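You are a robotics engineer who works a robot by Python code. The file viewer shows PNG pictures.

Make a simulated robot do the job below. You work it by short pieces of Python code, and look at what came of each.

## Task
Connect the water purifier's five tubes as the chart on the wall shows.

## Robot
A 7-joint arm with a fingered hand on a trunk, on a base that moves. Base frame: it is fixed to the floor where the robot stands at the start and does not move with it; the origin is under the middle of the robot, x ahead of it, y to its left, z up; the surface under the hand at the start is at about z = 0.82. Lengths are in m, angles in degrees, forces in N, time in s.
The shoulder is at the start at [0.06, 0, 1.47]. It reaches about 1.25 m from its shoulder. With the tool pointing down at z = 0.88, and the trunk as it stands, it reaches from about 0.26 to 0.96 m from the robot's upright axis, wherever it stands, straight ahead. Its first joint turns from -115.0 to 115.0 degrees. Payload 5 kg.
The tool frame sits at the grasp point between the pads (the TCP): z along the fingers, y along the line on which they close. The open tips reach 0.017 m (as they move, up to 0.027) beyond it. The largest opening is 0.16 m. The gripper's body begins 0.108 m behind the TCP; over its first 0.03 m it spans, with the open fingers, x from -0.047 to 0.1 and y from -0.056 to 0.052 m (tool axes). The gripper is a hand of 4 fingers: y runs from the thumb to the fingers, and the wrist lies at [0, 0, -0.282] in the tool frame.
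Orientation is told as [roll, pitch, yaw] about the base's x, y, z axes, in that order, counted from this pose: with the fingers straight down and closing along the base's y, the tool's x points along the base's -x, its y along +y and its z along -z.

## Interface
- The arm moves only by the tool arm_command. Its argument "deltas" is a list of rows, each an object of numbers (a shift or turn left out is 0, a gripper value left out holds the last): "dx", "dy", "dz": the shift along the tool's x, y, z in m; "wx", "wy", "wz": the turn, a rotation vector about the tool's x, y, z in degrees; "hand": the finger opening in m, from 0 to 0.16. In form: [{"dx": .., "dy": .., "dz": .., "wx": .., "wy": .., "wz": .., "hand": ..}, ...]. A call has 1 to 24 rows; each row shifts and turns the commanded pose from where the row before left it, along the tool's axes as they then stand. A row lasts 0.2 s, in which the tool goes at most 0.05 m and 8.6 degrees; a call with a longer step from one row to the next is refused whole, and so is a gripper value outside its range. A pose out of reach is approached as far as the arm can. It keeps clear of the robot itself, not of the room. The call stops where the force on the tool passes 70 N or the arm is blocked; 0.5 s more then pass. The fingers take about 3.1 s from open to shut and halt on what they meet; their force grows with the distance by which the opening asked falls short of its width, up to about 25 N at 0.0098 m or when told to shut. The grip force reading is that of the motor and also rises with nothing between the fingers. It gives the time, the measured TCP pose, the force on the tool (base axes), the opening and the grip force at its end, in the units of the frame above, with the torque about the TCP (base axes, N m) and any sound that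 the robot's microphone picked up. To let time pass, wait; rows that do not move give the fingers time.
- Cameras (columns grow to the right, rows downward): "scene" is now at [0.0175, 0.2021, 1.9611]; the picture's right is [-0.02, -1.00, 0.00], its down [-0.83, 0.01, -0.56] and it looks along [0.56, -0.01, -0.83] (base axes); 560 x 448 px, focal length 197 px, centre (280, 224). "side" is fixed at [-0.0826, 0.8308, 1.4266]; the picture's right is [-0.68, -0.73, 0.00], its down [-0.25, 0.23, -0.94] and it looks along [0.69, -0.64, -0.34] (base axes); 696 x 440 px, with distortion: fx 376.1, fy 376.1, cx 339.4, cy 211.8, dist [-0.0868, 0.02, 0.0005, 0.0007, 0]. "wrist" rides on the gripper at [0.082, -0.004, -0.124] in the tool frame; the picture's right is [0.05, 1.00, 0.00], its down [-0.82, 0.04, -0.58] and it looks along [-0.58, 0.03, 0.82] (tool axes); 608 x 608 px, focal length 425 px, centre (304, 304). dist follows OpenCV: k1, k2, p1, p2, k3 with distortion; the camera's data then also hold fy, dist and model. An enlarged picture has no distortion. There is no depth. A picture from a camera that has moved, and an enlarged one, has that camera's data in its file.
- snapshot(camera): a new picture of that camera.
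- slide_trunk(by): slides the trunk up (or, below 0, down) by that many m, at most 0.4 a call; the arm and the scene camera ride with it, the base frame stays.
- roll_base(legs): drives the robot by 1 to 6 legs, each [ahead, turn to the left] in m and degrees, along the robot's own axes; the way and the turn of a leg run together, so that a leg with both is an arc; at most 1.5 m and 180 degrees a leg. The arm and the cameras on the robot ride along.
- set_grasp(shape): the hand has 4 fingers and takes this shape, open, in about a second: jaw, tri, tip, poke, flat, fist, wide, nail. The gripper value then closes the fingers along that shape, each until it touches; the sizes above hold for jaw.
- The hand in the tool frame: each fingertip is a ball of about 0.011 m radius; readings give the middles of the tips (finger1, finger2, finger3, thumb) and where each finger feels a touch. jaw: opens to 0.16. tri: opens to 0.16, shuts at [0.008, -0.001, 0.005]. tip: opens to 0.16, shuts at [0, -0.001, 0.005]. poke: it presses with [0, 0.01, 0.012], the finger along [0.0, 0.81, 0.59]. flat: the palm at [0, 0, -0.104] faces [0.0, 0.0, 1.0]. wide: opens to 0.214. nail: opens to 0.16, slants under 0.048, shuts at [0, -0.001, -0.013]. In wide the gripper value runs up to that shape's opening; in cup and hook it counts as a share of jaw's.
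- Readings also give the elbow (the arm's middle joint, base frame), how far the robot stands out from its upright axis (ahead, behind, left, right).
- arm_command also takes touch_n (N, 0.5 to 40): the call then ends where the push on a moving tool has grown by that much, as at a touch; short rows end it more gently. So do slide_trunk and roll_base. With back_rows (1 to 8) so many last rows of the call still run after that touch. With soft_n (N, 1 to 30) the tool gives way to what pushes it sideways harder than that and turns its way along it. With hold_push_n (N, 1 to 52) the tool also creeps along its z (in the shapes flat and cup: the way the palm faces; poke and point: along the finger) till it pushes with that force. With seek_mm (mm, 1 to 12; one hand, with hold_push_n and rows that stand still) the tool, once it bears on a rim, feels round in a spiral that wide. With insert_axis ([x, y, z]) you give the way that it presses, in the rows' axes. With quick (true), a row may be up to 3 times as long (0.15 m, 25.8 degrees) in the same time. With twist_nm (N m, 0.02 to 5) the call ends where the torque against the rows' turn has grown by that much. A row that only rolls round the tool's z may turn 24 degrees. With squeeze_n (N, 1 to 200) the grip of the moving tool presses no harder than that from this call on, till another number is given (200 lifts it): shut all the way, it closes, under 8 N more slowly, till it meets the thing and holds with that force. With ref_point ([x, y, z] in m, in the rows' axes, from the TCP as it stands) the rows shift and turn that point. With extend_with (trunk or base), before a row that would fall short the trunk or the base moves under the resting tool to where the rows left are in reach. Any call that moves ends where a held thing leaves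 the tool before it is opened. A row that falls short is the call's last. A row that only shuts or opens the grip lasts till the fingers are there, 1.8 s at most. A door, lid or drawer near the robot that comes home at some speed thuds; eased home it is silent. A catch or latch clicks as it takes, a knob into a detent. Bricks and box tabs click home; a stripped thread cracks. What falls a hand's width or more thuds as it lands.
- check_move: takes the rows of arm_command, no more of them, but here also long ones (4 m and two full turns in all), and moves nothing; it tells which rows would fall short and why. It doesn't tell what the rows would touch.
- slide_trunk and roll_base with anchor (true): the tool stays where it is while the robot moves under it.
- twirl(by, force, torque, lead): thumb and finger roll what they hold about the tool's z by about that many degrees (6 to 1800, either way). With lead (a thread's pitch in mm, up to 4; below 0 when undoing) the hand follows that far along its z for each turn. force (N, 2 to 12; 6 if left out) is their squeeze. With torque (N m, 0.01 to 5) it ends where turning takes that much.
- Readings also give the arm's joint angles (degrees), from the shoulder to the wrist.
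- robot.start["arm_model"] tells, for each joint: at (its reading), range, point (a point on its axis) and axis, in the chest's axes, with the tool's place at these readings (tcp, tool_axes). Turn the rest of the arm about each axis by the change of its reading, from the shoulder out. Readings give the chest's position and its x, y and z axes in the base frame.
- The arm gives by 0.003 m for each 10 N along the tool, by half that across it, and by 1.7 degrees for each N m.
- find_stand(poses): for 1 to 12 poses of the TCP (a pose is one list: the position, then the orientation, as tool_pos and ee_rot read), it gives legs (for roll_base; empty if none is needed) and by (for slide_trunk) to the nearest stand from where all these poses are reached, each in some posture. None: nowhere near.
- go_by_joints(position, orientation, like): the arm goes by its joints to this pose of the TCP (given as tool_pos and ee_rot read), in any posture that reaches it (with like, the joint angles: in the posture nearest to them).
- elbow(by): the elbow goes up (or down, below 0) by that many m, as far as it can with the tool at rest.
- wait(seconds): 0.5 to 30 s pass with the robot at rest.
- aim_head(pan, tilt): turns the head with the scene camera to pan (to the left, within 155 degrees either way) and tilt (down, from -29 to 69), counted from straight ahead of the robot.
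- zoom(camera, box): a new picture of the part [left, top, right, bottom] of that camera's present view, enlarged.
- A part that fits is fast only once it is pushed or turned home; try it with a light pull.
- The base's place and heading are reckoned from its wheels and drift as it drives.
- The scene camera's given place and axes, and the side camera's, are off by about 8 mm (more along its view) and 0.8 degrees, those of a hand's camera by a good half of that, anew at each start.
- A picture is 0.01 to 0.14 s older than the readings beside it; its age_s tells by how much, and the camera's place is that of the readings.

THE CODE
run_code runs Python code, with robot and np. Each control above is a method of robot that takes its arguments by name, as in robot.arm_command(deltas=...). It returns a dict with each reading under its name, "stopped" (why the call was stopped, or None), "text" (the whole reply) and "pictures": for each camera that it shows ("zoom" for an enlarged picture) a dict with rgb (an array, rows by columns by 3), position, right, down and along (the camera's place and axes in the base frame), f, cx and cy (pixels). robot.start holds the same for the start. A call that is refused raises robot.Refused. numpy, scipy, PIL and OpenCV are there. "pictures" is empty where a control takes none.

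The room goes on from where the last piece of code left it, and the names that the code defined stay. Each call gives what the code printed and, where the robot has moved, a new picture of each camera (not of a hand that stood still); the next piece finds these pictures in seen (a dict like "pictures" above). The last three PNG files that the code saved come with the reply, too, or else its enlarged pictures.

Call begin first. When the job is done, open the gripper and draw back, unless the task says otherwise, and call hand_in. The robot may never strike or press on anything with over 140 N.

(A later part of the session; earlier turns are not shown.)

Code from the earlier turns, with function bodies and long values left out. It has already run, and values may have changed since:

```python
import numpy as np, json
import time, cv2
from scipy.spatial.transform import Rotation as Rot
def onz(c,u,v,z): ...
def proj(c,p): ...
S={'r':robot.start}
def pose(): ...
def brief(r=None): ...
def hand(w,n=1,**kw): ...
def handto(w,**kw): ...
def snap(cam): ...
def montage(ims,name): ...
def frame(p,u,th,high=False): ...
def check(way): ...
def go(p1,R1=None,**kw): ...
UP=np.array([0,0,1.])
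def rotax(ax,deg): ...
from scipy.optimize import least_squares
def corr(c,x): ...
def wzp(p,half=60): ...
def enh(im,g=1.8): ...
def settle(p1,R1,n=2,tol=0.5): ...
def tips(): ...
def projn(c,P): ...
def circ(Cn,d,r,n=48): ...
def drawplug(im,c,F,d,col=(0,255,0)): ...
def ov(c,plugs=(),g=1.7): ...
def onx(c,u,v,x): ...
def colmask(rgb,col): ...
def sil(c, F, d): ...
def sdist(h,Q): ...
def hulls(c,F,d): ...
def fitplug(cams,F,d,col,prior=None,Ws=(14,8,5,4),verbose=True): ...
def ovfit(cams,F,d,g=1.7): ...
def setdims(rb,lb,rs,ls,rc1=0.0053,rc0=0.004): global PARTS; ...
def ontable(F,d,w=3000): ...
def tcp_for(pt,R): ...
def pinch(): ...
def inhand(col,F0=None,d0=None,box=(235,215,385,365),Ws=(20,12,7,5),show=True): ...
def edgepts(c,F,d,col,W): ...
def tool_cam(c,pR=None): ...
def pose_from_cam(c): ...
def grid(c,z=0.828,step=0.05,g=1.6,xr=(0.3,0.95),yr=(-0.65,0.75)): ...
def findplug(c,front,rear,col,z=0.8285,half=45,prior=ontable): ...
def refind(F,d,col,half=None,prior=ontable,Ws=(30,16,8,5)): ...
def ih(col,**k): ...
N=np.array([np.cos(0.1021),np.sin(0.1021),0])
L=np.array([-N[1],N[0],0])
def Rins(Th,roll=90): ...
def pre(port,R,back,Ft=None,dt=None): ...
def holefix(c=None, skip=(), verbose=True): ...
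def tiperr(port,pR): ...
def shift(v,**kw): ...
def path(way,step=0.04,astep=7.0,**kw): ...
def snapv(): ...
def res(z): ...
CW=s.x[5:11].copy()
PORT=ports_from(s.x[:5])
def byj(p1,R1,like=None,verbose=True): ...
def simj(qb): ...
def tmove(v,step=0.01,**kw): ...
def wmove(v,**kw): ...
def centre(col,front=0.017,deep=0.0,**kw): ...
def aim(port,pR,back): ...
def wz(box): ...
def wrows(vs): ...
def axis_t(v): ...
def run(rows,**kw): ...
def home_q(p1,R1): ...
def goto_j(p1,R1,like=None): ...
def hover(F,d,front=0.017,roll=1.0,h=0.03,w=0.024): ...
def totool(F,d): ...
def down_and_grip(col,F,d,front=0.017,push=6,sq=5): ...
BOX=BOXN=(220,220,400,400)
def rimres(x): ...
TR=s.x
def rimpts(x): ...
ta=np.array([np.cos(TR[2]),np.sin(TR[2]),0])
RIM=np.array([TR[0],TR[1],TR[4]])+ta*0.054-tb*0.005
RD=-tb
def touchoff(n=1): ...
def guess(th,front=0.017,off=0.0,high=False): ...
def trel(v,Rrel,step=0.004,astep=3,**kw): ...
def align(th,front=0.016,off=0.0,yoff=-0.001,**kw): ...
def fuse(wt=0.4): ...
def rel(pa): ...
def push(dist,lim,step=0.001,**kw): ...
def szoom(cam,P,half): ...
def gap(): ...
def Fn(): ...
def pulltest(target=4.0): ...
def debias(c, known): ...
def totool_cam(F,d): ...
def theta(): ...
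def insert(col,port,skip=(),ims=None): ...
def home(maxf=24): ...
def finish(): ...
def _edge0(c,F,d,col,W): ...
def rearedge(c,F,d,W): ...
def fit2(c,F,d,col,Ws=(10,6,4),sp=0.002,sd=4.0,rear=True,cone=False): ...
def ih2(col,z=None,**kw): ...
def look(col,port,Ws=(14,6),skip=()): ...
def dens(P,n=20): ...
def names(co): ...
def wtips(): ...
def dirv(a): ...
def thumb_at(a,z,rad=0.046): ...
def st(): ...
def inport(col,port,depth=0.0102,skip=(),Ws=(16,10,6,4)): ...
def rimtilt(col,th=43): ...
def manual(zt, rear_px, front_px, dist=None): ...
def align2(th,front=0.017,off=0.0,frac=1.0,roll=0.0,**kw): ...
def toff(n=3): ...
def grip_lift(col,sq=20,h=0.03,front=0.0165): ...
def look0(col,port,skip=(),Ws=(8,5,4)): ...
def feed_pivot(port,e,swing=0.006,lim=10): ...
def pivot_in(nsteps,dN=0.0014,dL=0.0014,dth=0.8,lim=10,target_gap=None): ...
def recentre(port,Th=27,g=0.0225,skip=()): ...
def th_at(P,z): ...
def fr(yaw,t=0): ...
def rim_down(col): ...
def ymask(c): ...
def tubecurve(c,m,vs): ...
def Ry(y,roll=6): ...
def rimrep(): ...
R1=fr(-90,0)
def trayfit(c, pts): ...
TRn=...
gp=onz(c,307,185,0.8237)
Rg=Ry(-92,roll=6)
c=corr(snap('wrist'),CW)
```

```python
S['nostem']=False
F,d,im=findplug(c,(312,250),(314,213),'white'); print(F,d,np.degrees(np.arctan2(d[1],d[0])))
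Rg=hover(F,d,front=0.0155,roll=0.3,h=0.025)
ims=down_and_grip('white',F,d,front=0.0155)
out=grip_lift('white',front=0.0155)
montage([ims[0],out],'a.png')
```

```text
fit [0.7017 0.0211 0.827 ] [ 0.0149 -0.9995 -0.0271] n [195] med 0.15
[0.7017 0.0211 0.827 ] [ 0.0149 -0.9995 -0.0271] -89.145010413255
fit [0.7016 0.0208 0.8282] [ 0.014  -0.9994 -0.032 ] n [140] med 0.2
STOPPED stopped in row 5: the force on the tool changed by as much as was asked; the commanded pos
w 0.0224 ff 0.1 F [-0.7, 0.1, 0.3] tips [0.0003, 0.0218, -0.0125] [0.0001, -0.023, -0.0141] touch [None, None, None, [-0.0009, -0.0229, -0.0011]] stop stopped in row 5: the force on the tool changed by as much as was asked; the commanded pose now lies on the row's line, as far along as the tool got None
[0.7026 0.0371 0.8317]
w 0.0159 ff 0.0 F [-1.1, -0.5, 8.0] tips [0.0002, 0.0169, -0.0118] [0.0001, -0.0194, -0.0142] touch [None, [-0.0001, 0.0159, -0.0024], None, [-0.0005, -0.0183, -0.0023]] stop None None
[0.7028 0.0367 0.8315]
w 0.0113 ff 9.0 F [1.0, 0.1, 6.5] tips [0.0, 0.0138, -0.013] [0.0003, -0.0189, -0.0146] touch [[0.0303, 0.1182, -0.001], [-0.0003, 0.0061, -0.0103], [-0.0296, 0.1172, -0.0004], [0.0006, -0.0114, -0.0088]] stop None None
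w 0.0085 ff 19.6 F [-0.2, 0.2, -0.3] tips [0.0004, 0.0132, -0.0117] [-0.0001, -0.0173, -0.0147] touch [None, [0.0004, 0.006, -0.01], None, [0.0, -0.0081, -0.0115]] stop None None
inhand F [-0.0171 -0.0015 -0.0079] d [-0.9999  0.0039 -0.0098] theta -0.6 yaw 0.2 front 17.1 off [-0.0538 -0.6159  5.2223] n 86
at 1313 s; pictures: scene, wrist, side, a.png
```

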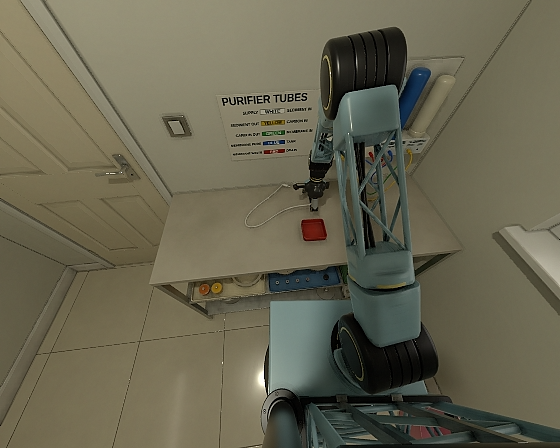

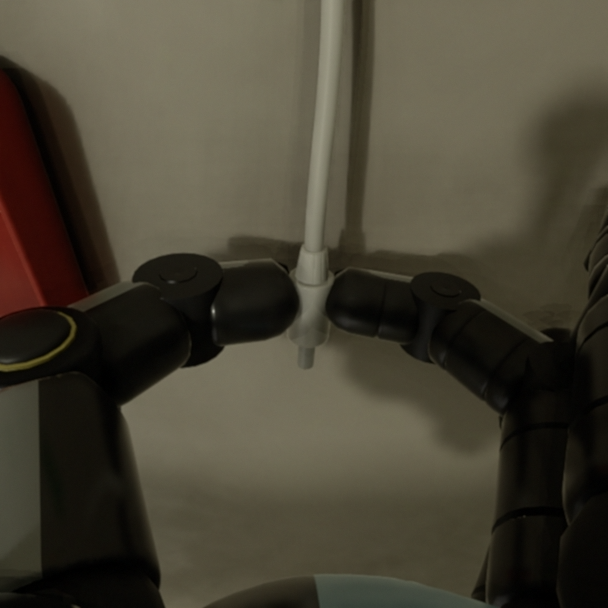

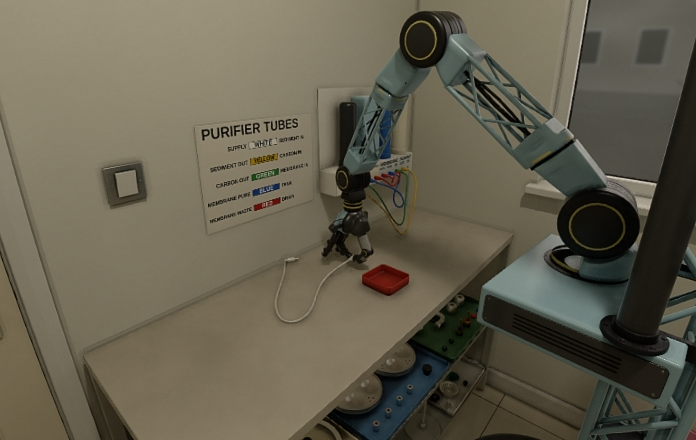

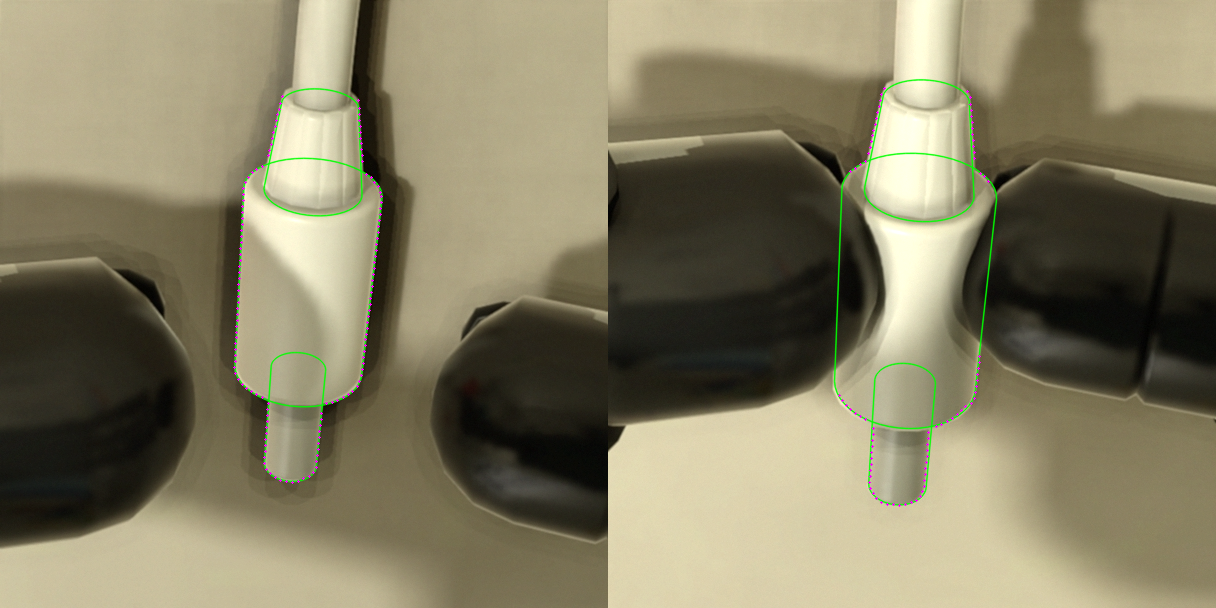

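```python
RIM_old,RD_old,ta_old=RIM.copy(),RD.copy(),ta.copy()
ta=np.array([np.cos(TRn[2]),np.sin(TRn[2]),0]); RD=np.array([ta[1],-ta[0],0]); RIM=np.array([TRn[0],TRn[1],0.8485])+0.0538*ta+0.005*RD
Rt=rotax(RD,3)@frame(RD,UP,8)
p0,R0_=pose()
way=[(p0+[0,0,0.025],R0_),(tcp_for(RIM-0.03*ta-0.025*RD+[0,0,0.05],Rt),Rt),(tcp_for(RIM-0.02*RD+[0,0,0.04],Rt),Rt),(tcp_for(RIM+[0,0,0.028],Rt),Rt)]
r=path(way,step=0.01,astep=3); brief(r); tips()
i1=ih('white',Ws=(14,8,5,4))
def rimov(box=(190,60,430,300)):
    z=wz(list(box)); im=enh(z['rgb']).copy()
    for s in np.linspace(-0.045,0.045,19):
        u,v=proj(z,RIM+s*RD); cv2.circle(im,(int(round(u)),int(round(v))),2,(0,255,255),-1)
    return im
montage([i1,rimov()],'a.png')
```

```text
t 1318.1 pos [0.6103, 0.0389, 0.8634] rot [2.9, -8.1, -87.3] F [0.5, 0.4, -0.9] T [-0.03, 0.04, 0.0] w 0.0077 ff 19.8 stop None
   q [-23.2, 36.3, -17.8, 122.1, 5.8, 20.9, 0.6] elbow [0.3691, 0.1191, 1.5436]
w 0.0077 ff 19.8 F [0.5, 0.4, -0.9] tips [0.0004, 0.0132, -0.0117] [0.0006, -0.0173, -0.015] touch [None, [0.0005, 0.0066, -0.01], None, [-0.0004, -0.0076, -0.0103]] stop None None
inhand F [-0.0171 -0.0019 -0.0077] d [-1.      0.0011 -0.0088] theta -0.5 yaw 0.1 front 17.1 off [-0.0489 -0.8749  5.428 ] n 85
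at 1318 s; pictures: scene, wrist, side, a.png
```

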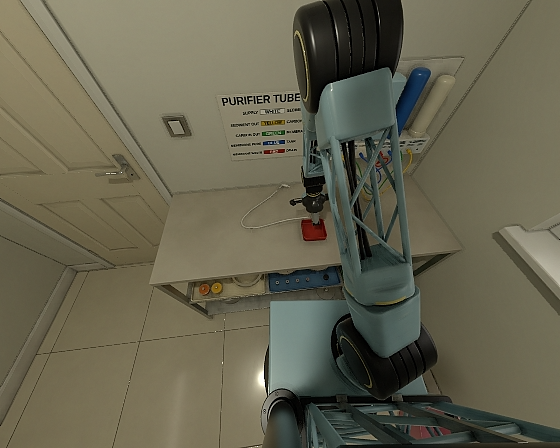

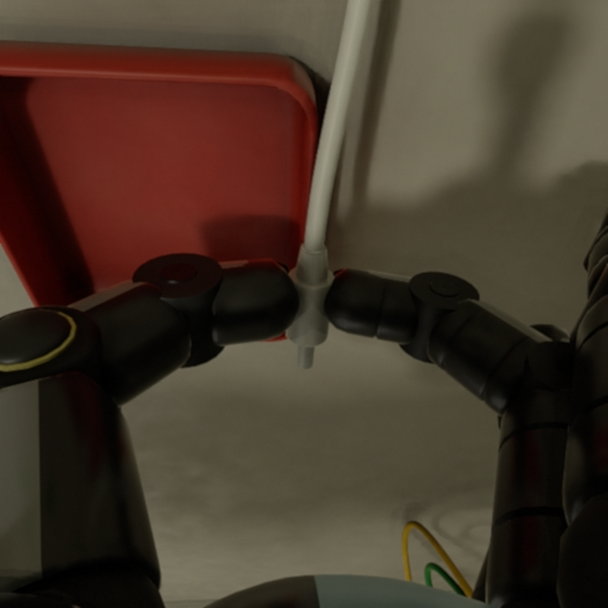

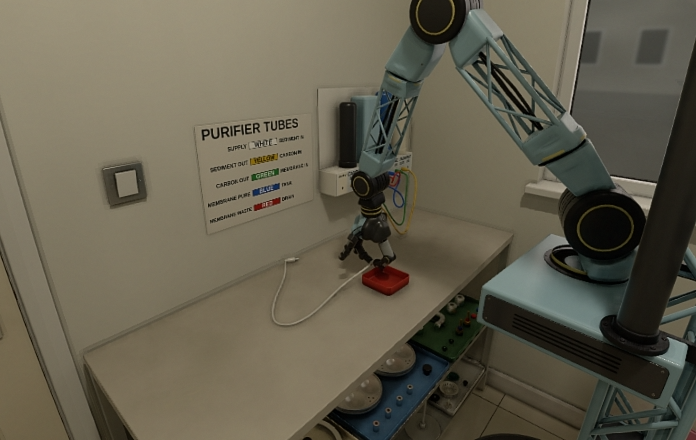

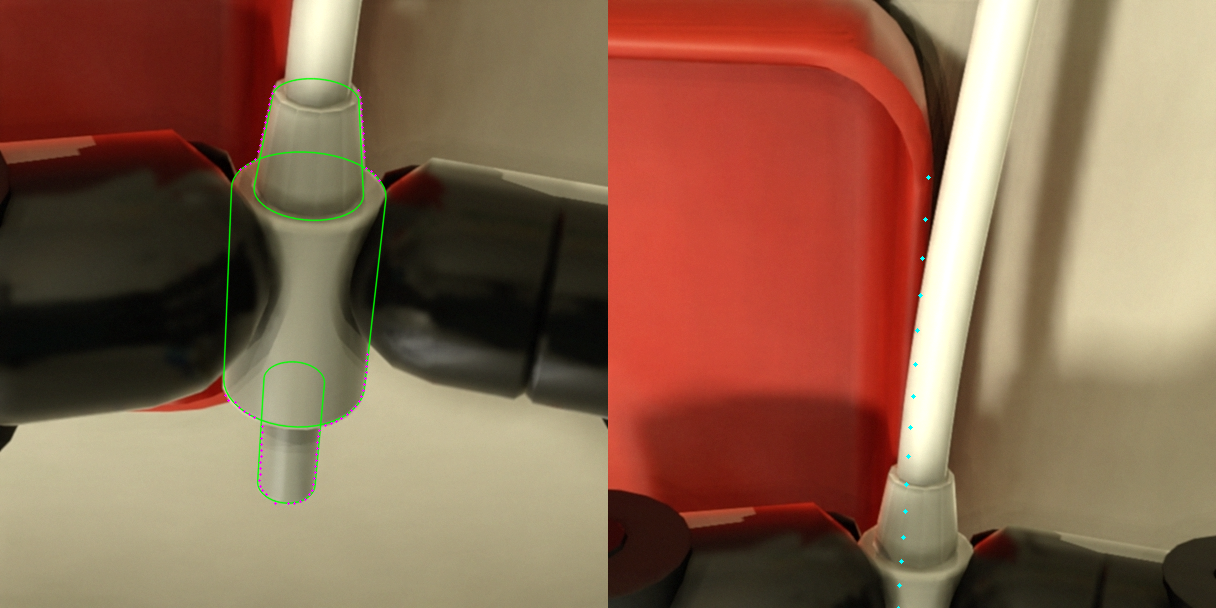

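```python
RIM=RIM-0.0008*ta
p,R=pose(); ax=p+R@(S['Ft']-0.020*S['dt']); print((ax-RIM)@ta, (ax-RIM)@RD, ax[2]-RIM[2])
r=wmove(-ta*((ax-RIM)@ta+0.0008)-RD*((ax-RIM)@RD+0.008)+[0,0,-(ax[2]-RIM[2]-0.012)],step=0.004)
r=wmove([0,0,-0.006],step=0.001,touch_n=1.8); tips(); q=pinch()-RIM; print(q@ta,q@RD,q[2])
i1=ih('white',Ws=(8,5,4)); rimrep()
montage([i1,rimov()],'a.png')
```

```text
0.0014753765630088754 -0.002898508742949354 0.021858653040585874
STOPPED stopped in row 6: the force on the tool changed by as much as was asked; the commanded pos
w 0.0077 ff 19.9 F [-0.6, -0.2, 0.7] tips [0.0004, 0.0132, -0.0117] [-0.0001, -0.0176, -0.0146] touch [None, [0.0002, 0.0063, -0.01], None, [0.0001, -0.0081, -0.0106]] stop stopped in row 6: the force on the tool changed by as much as was asked; the commanded pose now lies on the row's line, as far along as the tool got None
0.000468800411704754 -0.004593032008682957 0.014303737075824219
inhand F [-0.0162 -0.002  -0.0086] d [-0.9995 -0.005   0.0313] theta 1.8 yaw -0.3 front 16.4 off [ 0.1255 -0.9208  3.8646] n 84
  rear rel rim (across,along,up) mm [ -0.2 -11.3   9.6] dir [ 0.043 -0.993  0.11 ] F [-0.6, -0.2, 0.7]
at 1321 s; pictures: scene, wrist, side, a.png
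```

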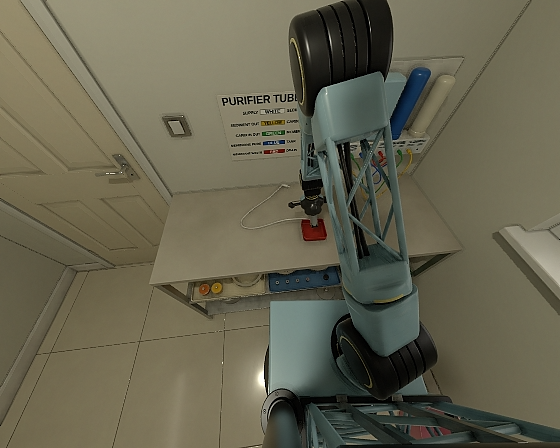

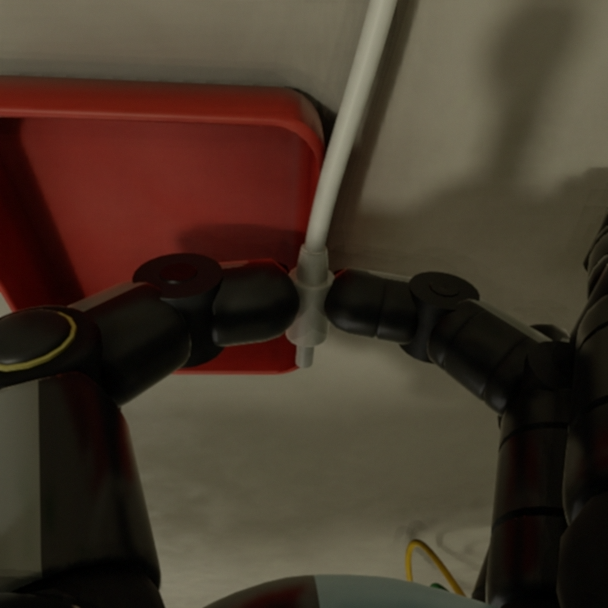

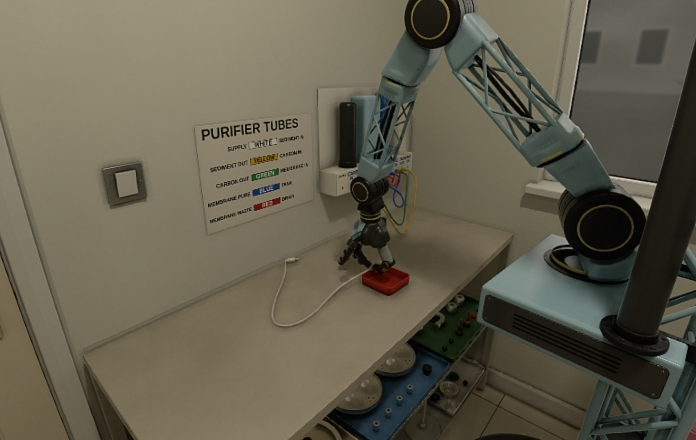

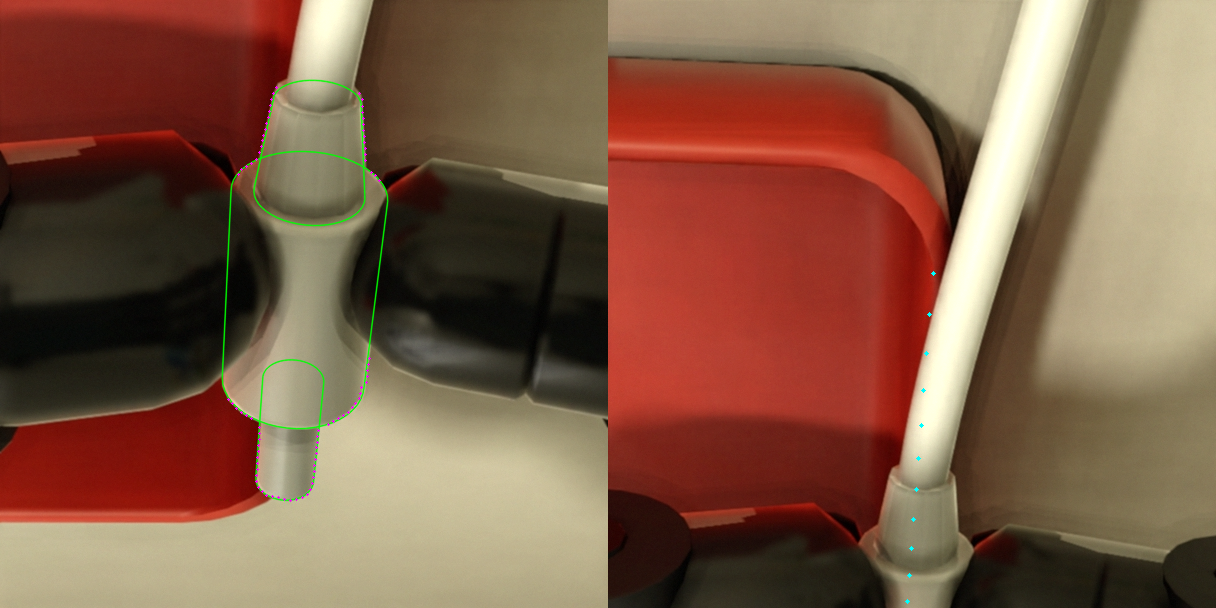

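```python
def rimpose(tilt,along,z,lat=-0.0007,yaw=-3.0,roll=3):
    dd=rotax(UP,yaw)@RD; Rn=rotax(dd,roll)@frame(dd,UP,tilt)
    return tcp_for(RIM+along*RD+lat*ta+z*UP,Rn),Rn
def pq():
    q=pinch()-RIM; print('pinch rel rim (across,along,up)',np.round([q@ta*1e3,q@RD*1e3,q[2]*1e3],1),'w',S['r']['gripper_width'])
r=run(wrows([-0.0008*ta,np.zeros(3)])); pq()
r=hand(0.0152); pq()
i0=ih('white',Ws=(14,8,5,4)); rimrep()
r=path([rimpose(14,-0.0045,0.0100)],step=0.002,astep=3); pq()
guess(4,0.018,0.001)
i1=ih('white',Ws=(20,12,6,4)); rimrep()
montage([i0,i1,rimov()],'a.png')
```

```text
pinch rel rim (across,along,up) [-0.1 -6.1 13.4] w 0.0077
pinch rel rim (across,along,up) [-0.  -6.2 13.5] w 0.0149
inhand F [-0.0159 -0.0036 -0.0094] d [-0.9915 -0.1279 -0.0258] theta -1.5 yaw -7.3 front 16.0 off [-0.0285 -0.5983  4.0581] n 117
  rear rel rim (across,along,up) mm [  0.6 -13.    8.3] dir [-0.083 -0.984  0.159] F [-0.4, -0.6, -0.8]
pinch rel rim (across,along,up) [-1.3 -4.4 10.5] w 0.0153
inhand F [-0.0138 -0.0018 -0.013 ] d [-0.9942 -0.0828  0.0689] theta 4.0 yaw -4.8 front 13.7 off [-0.0916  0.3124 -0.9461] n 107
  rear rel rim (across,along,up) mm [  0.3 -14.1   9.8] dir [-0.087 -0.982  0.167] F [-0.4, -0.5, -0.7]
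at 1324 s; pictures: scene, wrist, side, a.png
```

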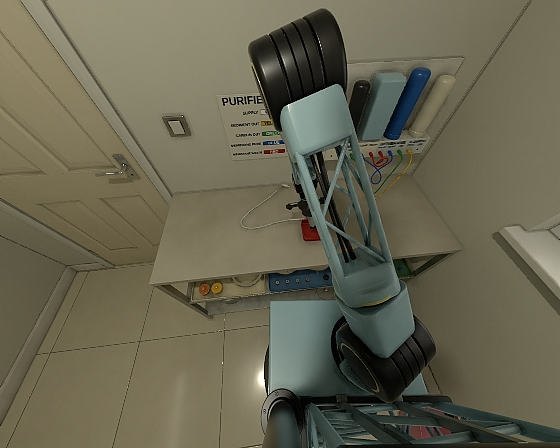

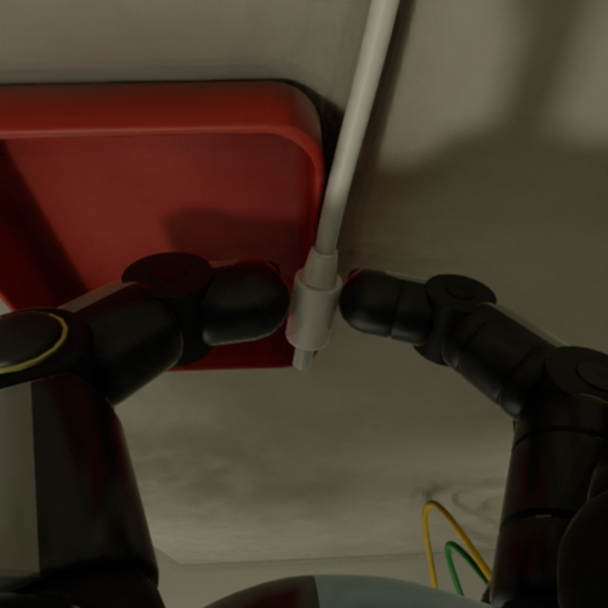

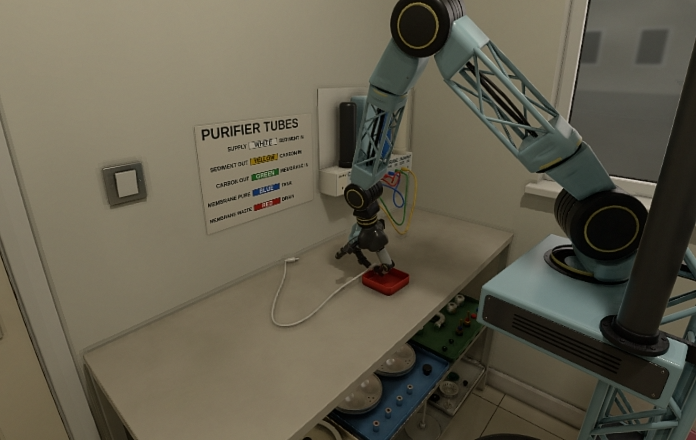

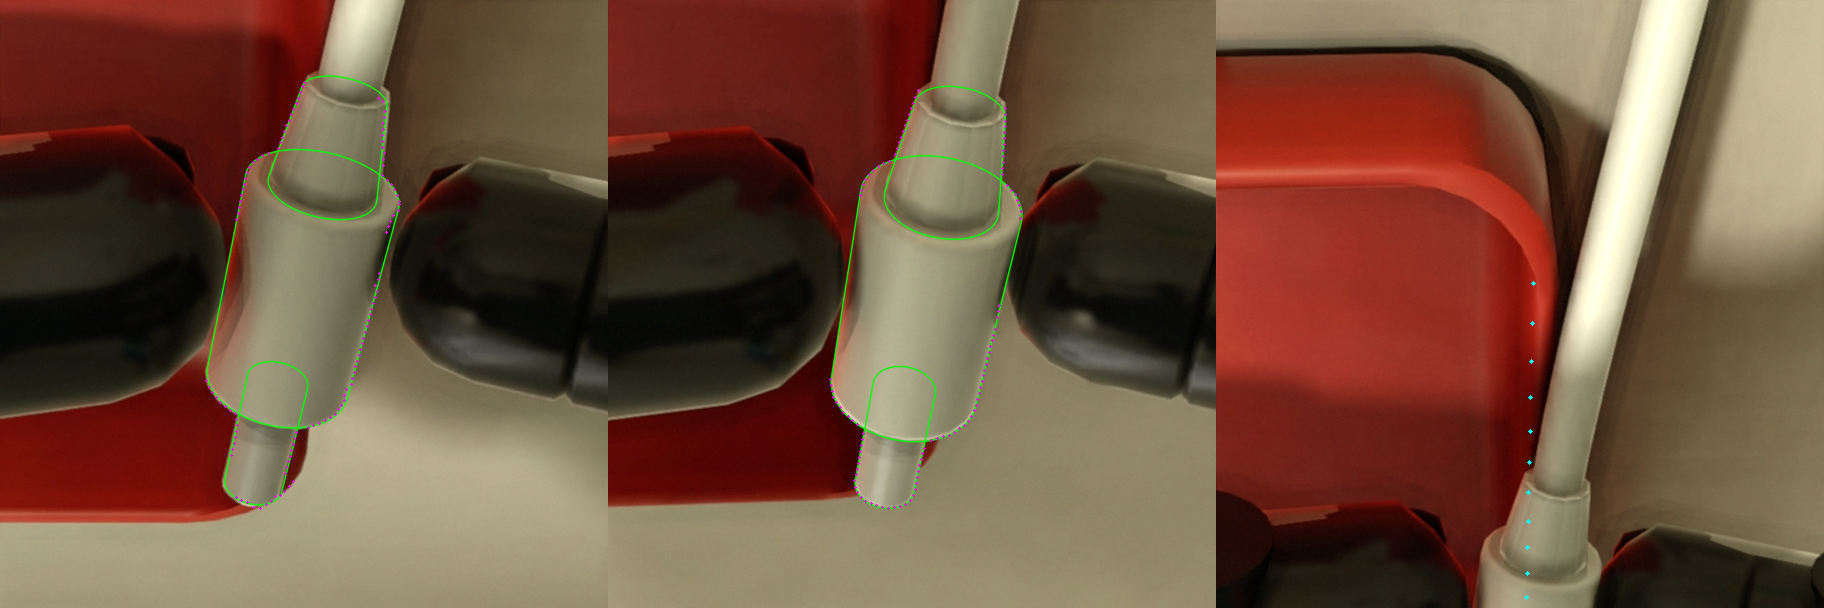

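```python
r=path([rimpose(32,-0.0075,0.0090,lat=-0.0004,yaw=-6.5)],step=0.002,astep=3); pq()
guess(22.5,0.0175,0.0005)
z=wz(BOX); ia=ovfit([tool_cam(z)],S['Ft'],S['dt'])[0]
i1=ih2('white',z=z,Ws=(10,6,4,4),sp=0.002,sd=3); rimrep()
montage([ia,i1,rimov()],'a.png')
```

```text
pinch rel rim (across,along,up) [-0.7 -8.2  8.6] w 0.0154
inhand theta 20.7 yaw -1.3 front 18.1 off [-0.1  0.6 -0.2] n [16, 44, 0, 10] res 0.25
  rear rel rim (across,along,up) mm [  0.8 -13.5   7.8] dir [-0.087 -0.977  0.197] F [-0.3, -1.2, -0.9]
at 1326 s; pictures: scene, wrist, side, a.png
```

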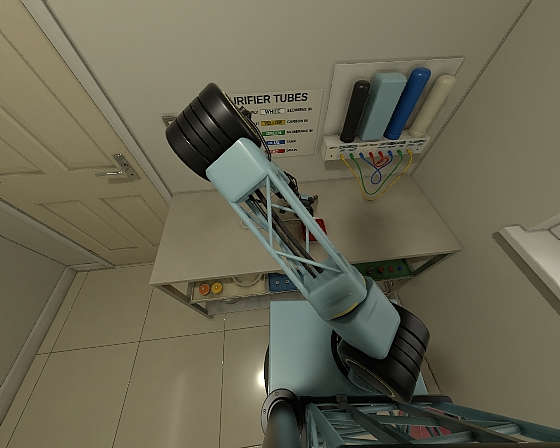

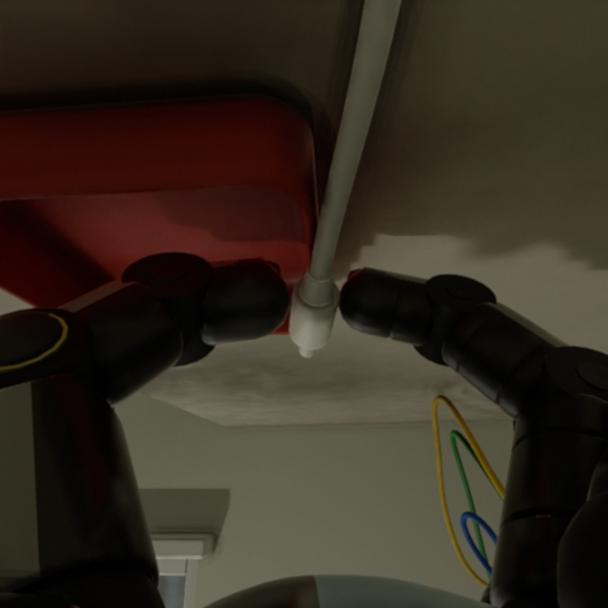

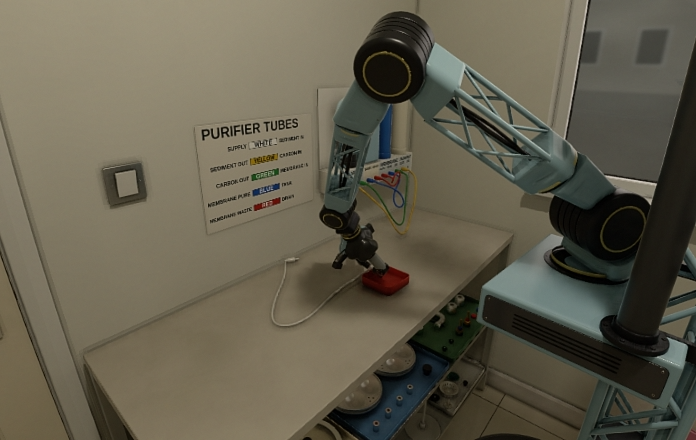

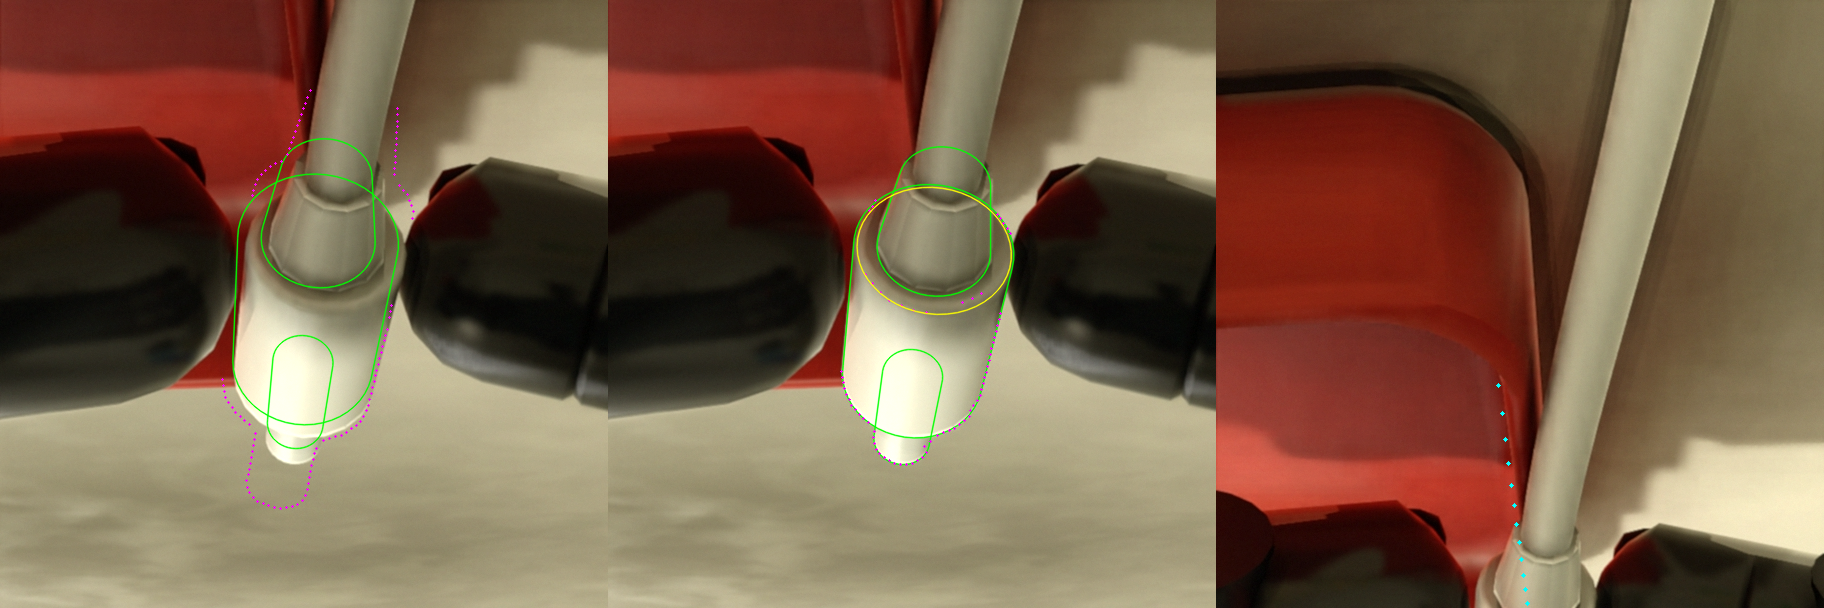

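```python
r=path([rimpose(52,-0.0072,0.0093,lat=-0.0002,yaw=-6.5,roll=3)],step=0.002,astep=3); pq()
guess(41,0.0175,0.0003); S['Ft'][1]+=0.0005; S['nostem']=True
z=wz(BOX); ia=enh(z['rgb'])
i1=ih2('white',z=z,Ws=(8,6,4,4),sp=0.002,sd=3); rimrep()
montage([ia,i1],'a.png')
```

```text
pinch rel rim (across,along,up) [ 1.7 -7.6  9.8] w 0.0154
inhand theta 38.2 yaw -0.9 front 19.8 off [0.4 0.4 0.5] n [0, 42, 0, 13] res 0.38
  rear rel rim (across,along,up) mm [  2.7 -11.    8.3] dir [-0.083 -0.969  0.233] F [0.3, 0.4, 0.0]
at 1328 s; pictures: scene, wrist, side, a.png
```

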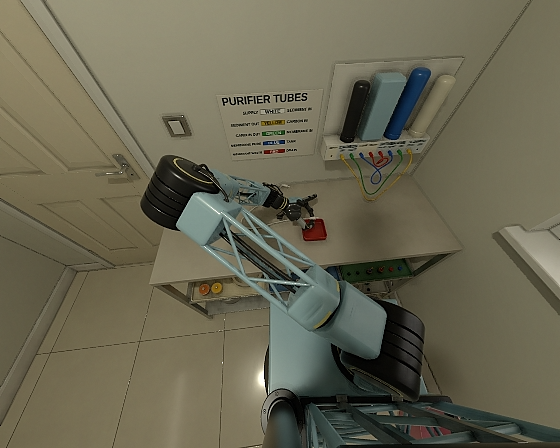

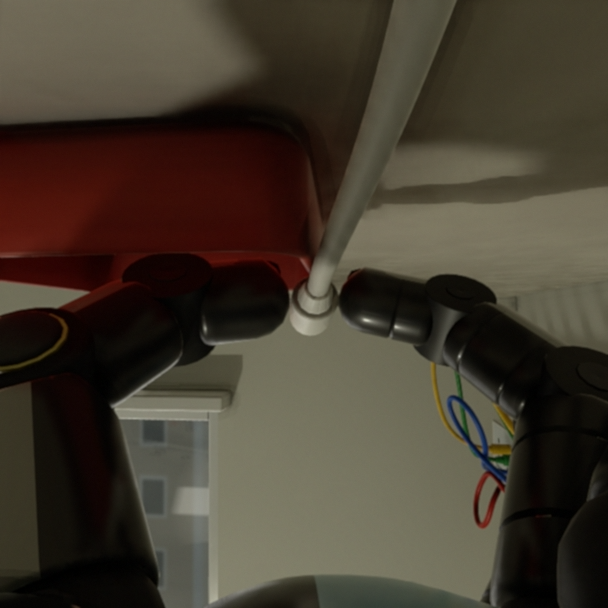

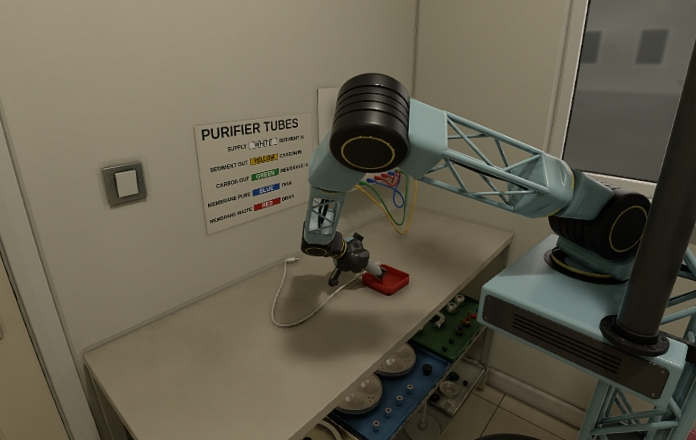

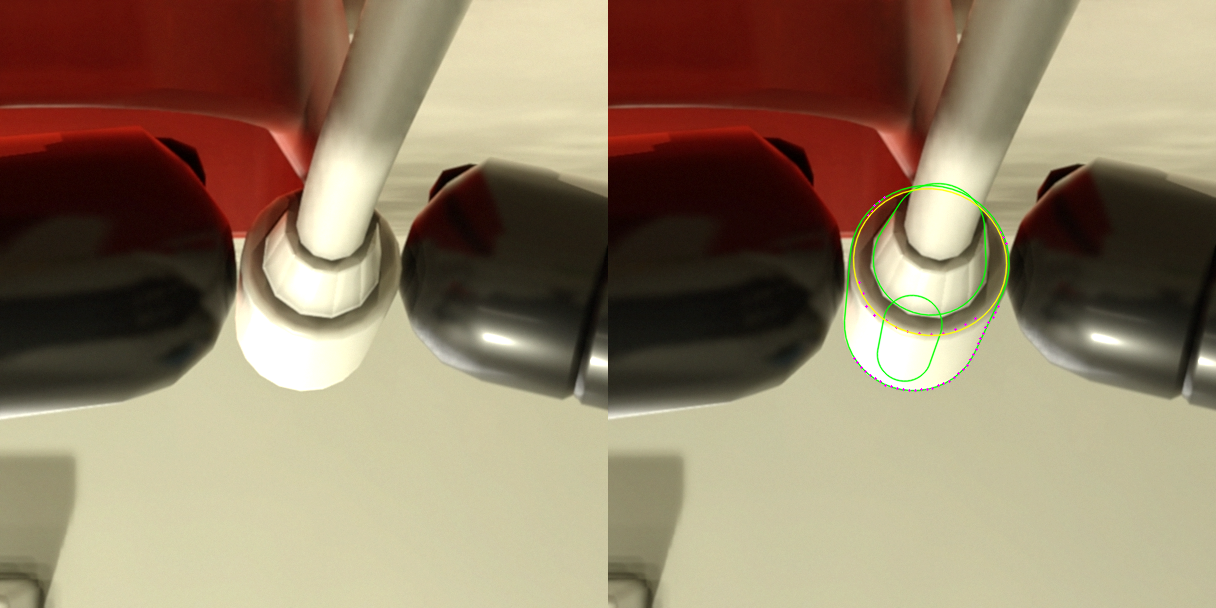

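```python
dq=pose()[1]@S['dt']
r=run(wrows([0.0015*dq-0.0005*ta,np.zeros(3)])); pq()
r=hand(0.0,squeeze_n=4); tips(); toff()
z=wz(BOX); S['Ft']=S['Ft']-0.0015*S['dt']
i1=ih2('white',z=z,Ws=(10,6,4,4),sp=0.002,sd=3); rimrep()
montage([enh(z['rgb']),i1],'a.png')
```

```text
pinch rel rim (across,along,up) [ 0.3 -5.5 11. ] w 0.0154
w 0.0104 ff 3.6 F [-0.2, 0.1, 0.3] tips [0.0, 0.0159, -0.0107] [0.0002, -0.0181, -0.0135] touch [None, [-0.0001, 0.0064, -0.0124], None, [-0.0004, -0.0077, -0.0133]] stop None None
touch offset -0.6
inhand theta 39.3 yaw -2.3 front 20.4 off [1.1 0.5 1.4] n [0, 32, 0, 13] res 0.30
  rear rel rim (across,along,up) mm [ 1.5 -8.2  8.6] dir [-0.108 -0.971  0.213] F [0.0, 0.1, 0.7]
at 1332 s; pictures: scene, wrist, side, a.png
```

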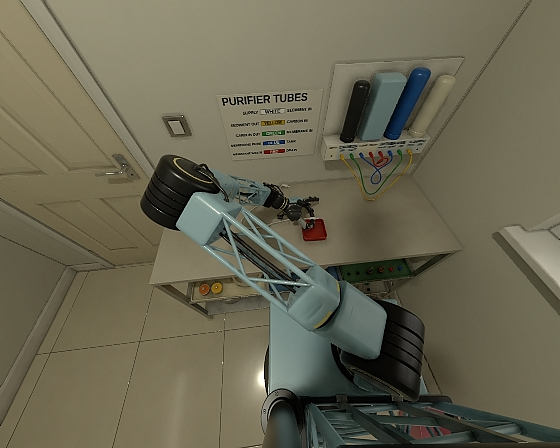

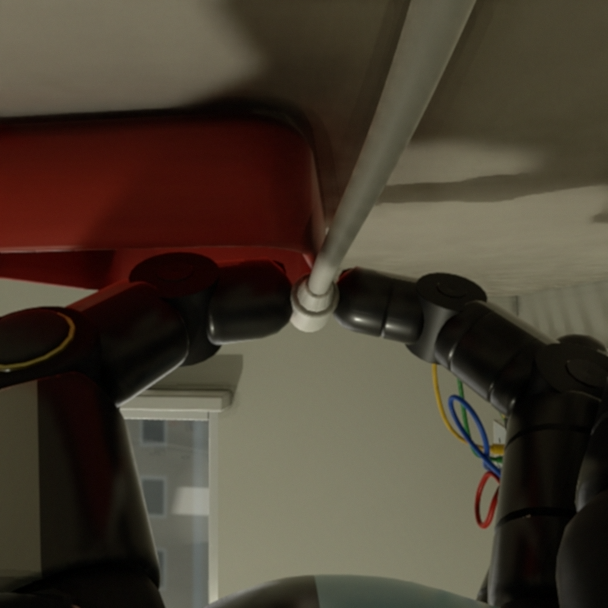

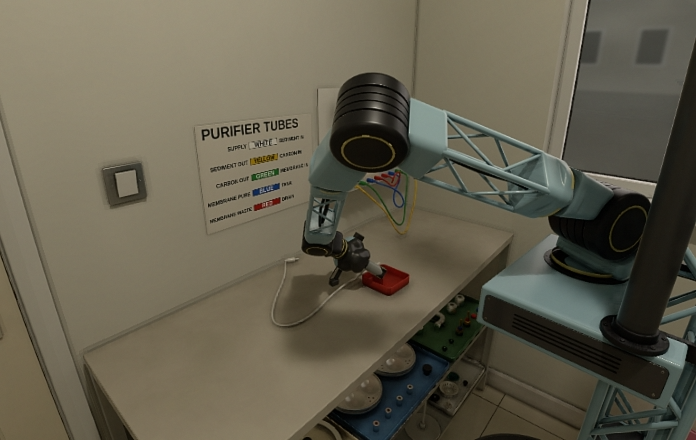

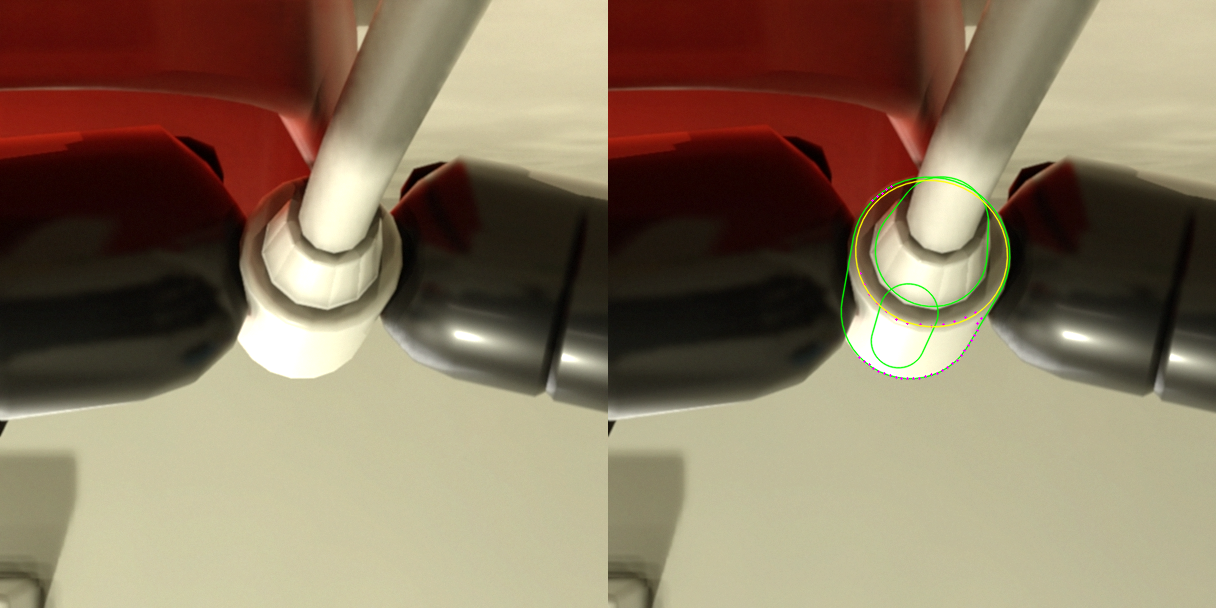

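```python
r=hand(0.0,squeeze_n=25); tips()
r=wmove([0,0,0.03],step=0.006); tips()
z=wz(BOX); i1=ih2('white',z=z,Ws=(10,6,4,4),sp=0.002,sd=3)
z1=szoom('side',pinch(),16)
montage([enh(z['rgb']),i1,z1['rgb']],'a.png')
```

```text
w 0.0094 ff 25.3 F [0.3, 1.2, -0.2] tips [0.0003, 0.0142, -0.0121] [0.0003, -0.0162, -0.0144] touch [None, [0.0005, 0.0068, -0.0135], None, [0.0001, -0.0079, -0.0142]] stop None None
w 0.0091 ff 24.7 F [0.5, -0.1, 0.3] tips [0.0003, 0.0142, -0.0121] [0.0003, -0.0162, -0.0144] touch [None, [0.0001, 0.0068, -0.0128], None, [0.0006, -0.0067, -0.0141]] stop None None
inhand theta 37.7 yaw -3.4 front 19.9 off [0.6 1.  0.9] n [0, 26, 0, 12] res 0.16
at 1334 s; pictures: scene, wrist, side, a.png
```

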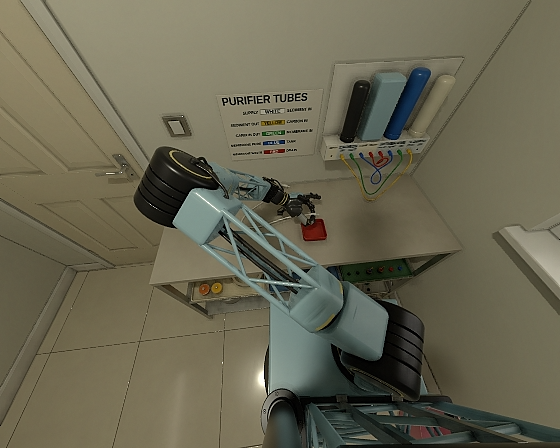

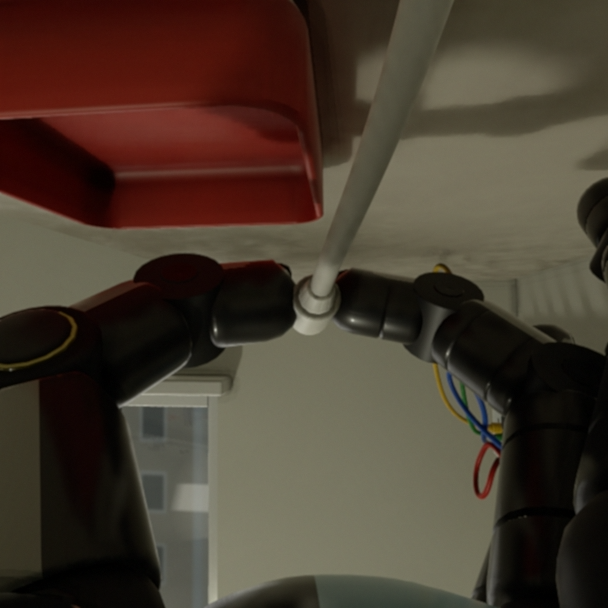

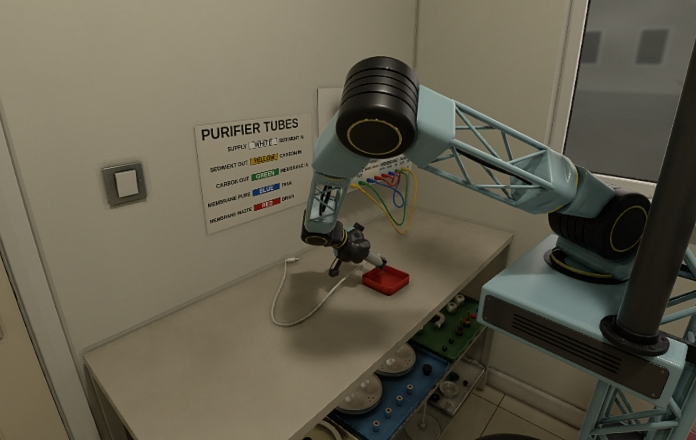

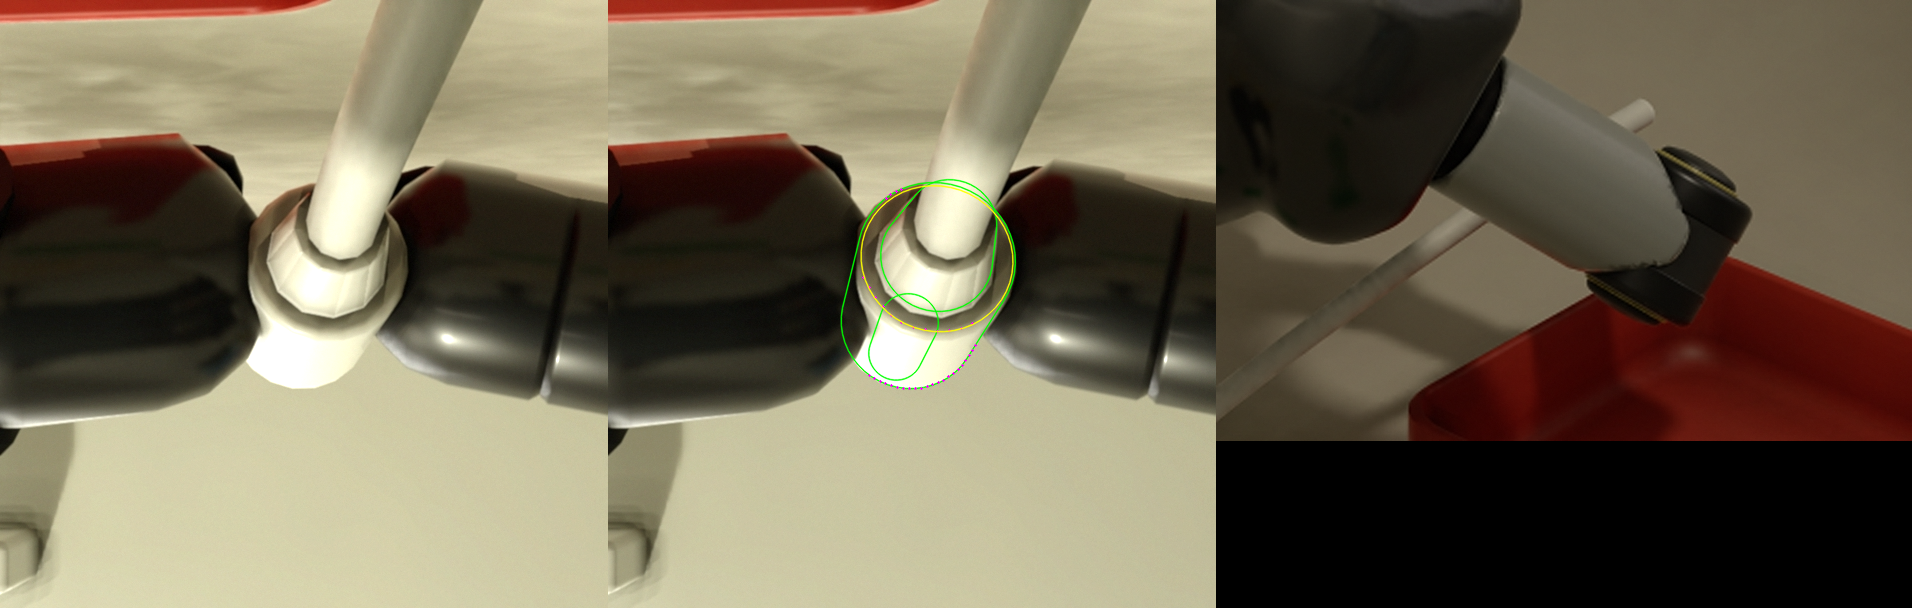

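```python
S['port']=9
Rc=frame(dirv(-92),UP,55); Rd=frame(dirv(-80),UP,50); Ri=rotax(L,3)@Rins(40)
dw=Ri@S['dt']; print('dir left %.1f up %.1f'%(np.degrees(np.arctan2(dw@L,dw@N)),np.degrees(np.arcsin(dw[2]))))
way=[(tcp_for([0.69,0.04,0.97],Rc),Rc),(tcp_for([0.69,-0.06,1.10],Rc),Rc),(tcp_for([0.69,-0.32,1.14],Rd),Rd),(tcp_for(PORT[9]-0.17*N-0.02*L+0.025*UP,Ri),Ri)]
from scipy.spatial.transform import Slerp
HP=np.array([[0.03,0.125,0],[-0.03,0.125,0],[0,-0.055,-0.04],[0.1,0,-0.12],[-0.05,0.05,-0.11],[-0.05,-0.05,-0.11],[0,0,-0.282],[0,0,0]])
def sweep(way):
    p,R=pose()
    for p1,R1_ in way:
        sl=Slerp([0,1],Rot.from_matrix([R,R1_]))
        for t in (0.25,0.5,0.75,1):
            P=p+(p1-p)*t+HP@sl(t).as_matrix().T
            print(np.round(p+(p1-p)*t,2),'min face gap %.3f'%((PORT[0]-P)@N).min(),'min y %.3f'%P[:,1].min(),'min z %.3f'%P[:,2].min())
        p,R=p1,R1_
sweep(way); check(way+[(pre(9,Ri,0.0),Ri)]);
```

```text
dir left 2.3 up 0.4
[0.63 0.03 0.9 ] min face gap 0.074 min y 0.009 min z 0.883
[0.65 0.03 0.92] min face gap 0.054 min y 0.009 min z 0.901
[0.67 0.03 0.94] min face gap 0.033 min y 0.008 min z 0.920
[0.69 0.03 0.96] min face gap 0.013 min y 0.008 min z 0.938
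[0.69 0.   1.  ] min face gap 0.016 min y -0.017 min z 0.970
[ 0.69 -0.02  1.03] min face gap 0.018 min y -0.042 min z 1.003
[ 0.69 -0.05  1.06] min face gap 0.021 min y -0.067 min z 1.035
[ 0.69 -0.07  1.09] min face gap 0.023 min y -0.092 min z 1.068
[ 0.69 -0.14  1.1 ] min face gap 0.030 min y -0.151 min z 1.078
[ 0.69 -0.2   1.11] min face gap 0.036 min y -0.210 min z 1.088
[ 0.69 -0.26  1.12] min face gap 0.042 min y -0.268 min z 1.098
[ 0.69 -0.33  1.13] min face gap 0.048 min y -0.330 min z 1.109
[ 0.7  -0.38  1.12] min face gap 0.046 min y -0.378 min z 1.046
[ 0.71 -0.43  1.1 ] min face gap 0.066 min y -0.427 min z 0.993
[ 0.72 -0.48  1.08] min face gap 0.102 min y -0.476 min z 0.958
[ 0.72 -0.52  1.07] min face gap 0.145 min y -0.547 min z 0.943
every row is in reach
fingertips at the last pose, as now bent (base frame): [[0.835, -0.516, 0.951], [0.849, -0.483, 1.031], [0.877, -0.474, 0.948], [0.848, -0.481, 1.062]]
at 1334 s; pictures: scene, wrist, side
```

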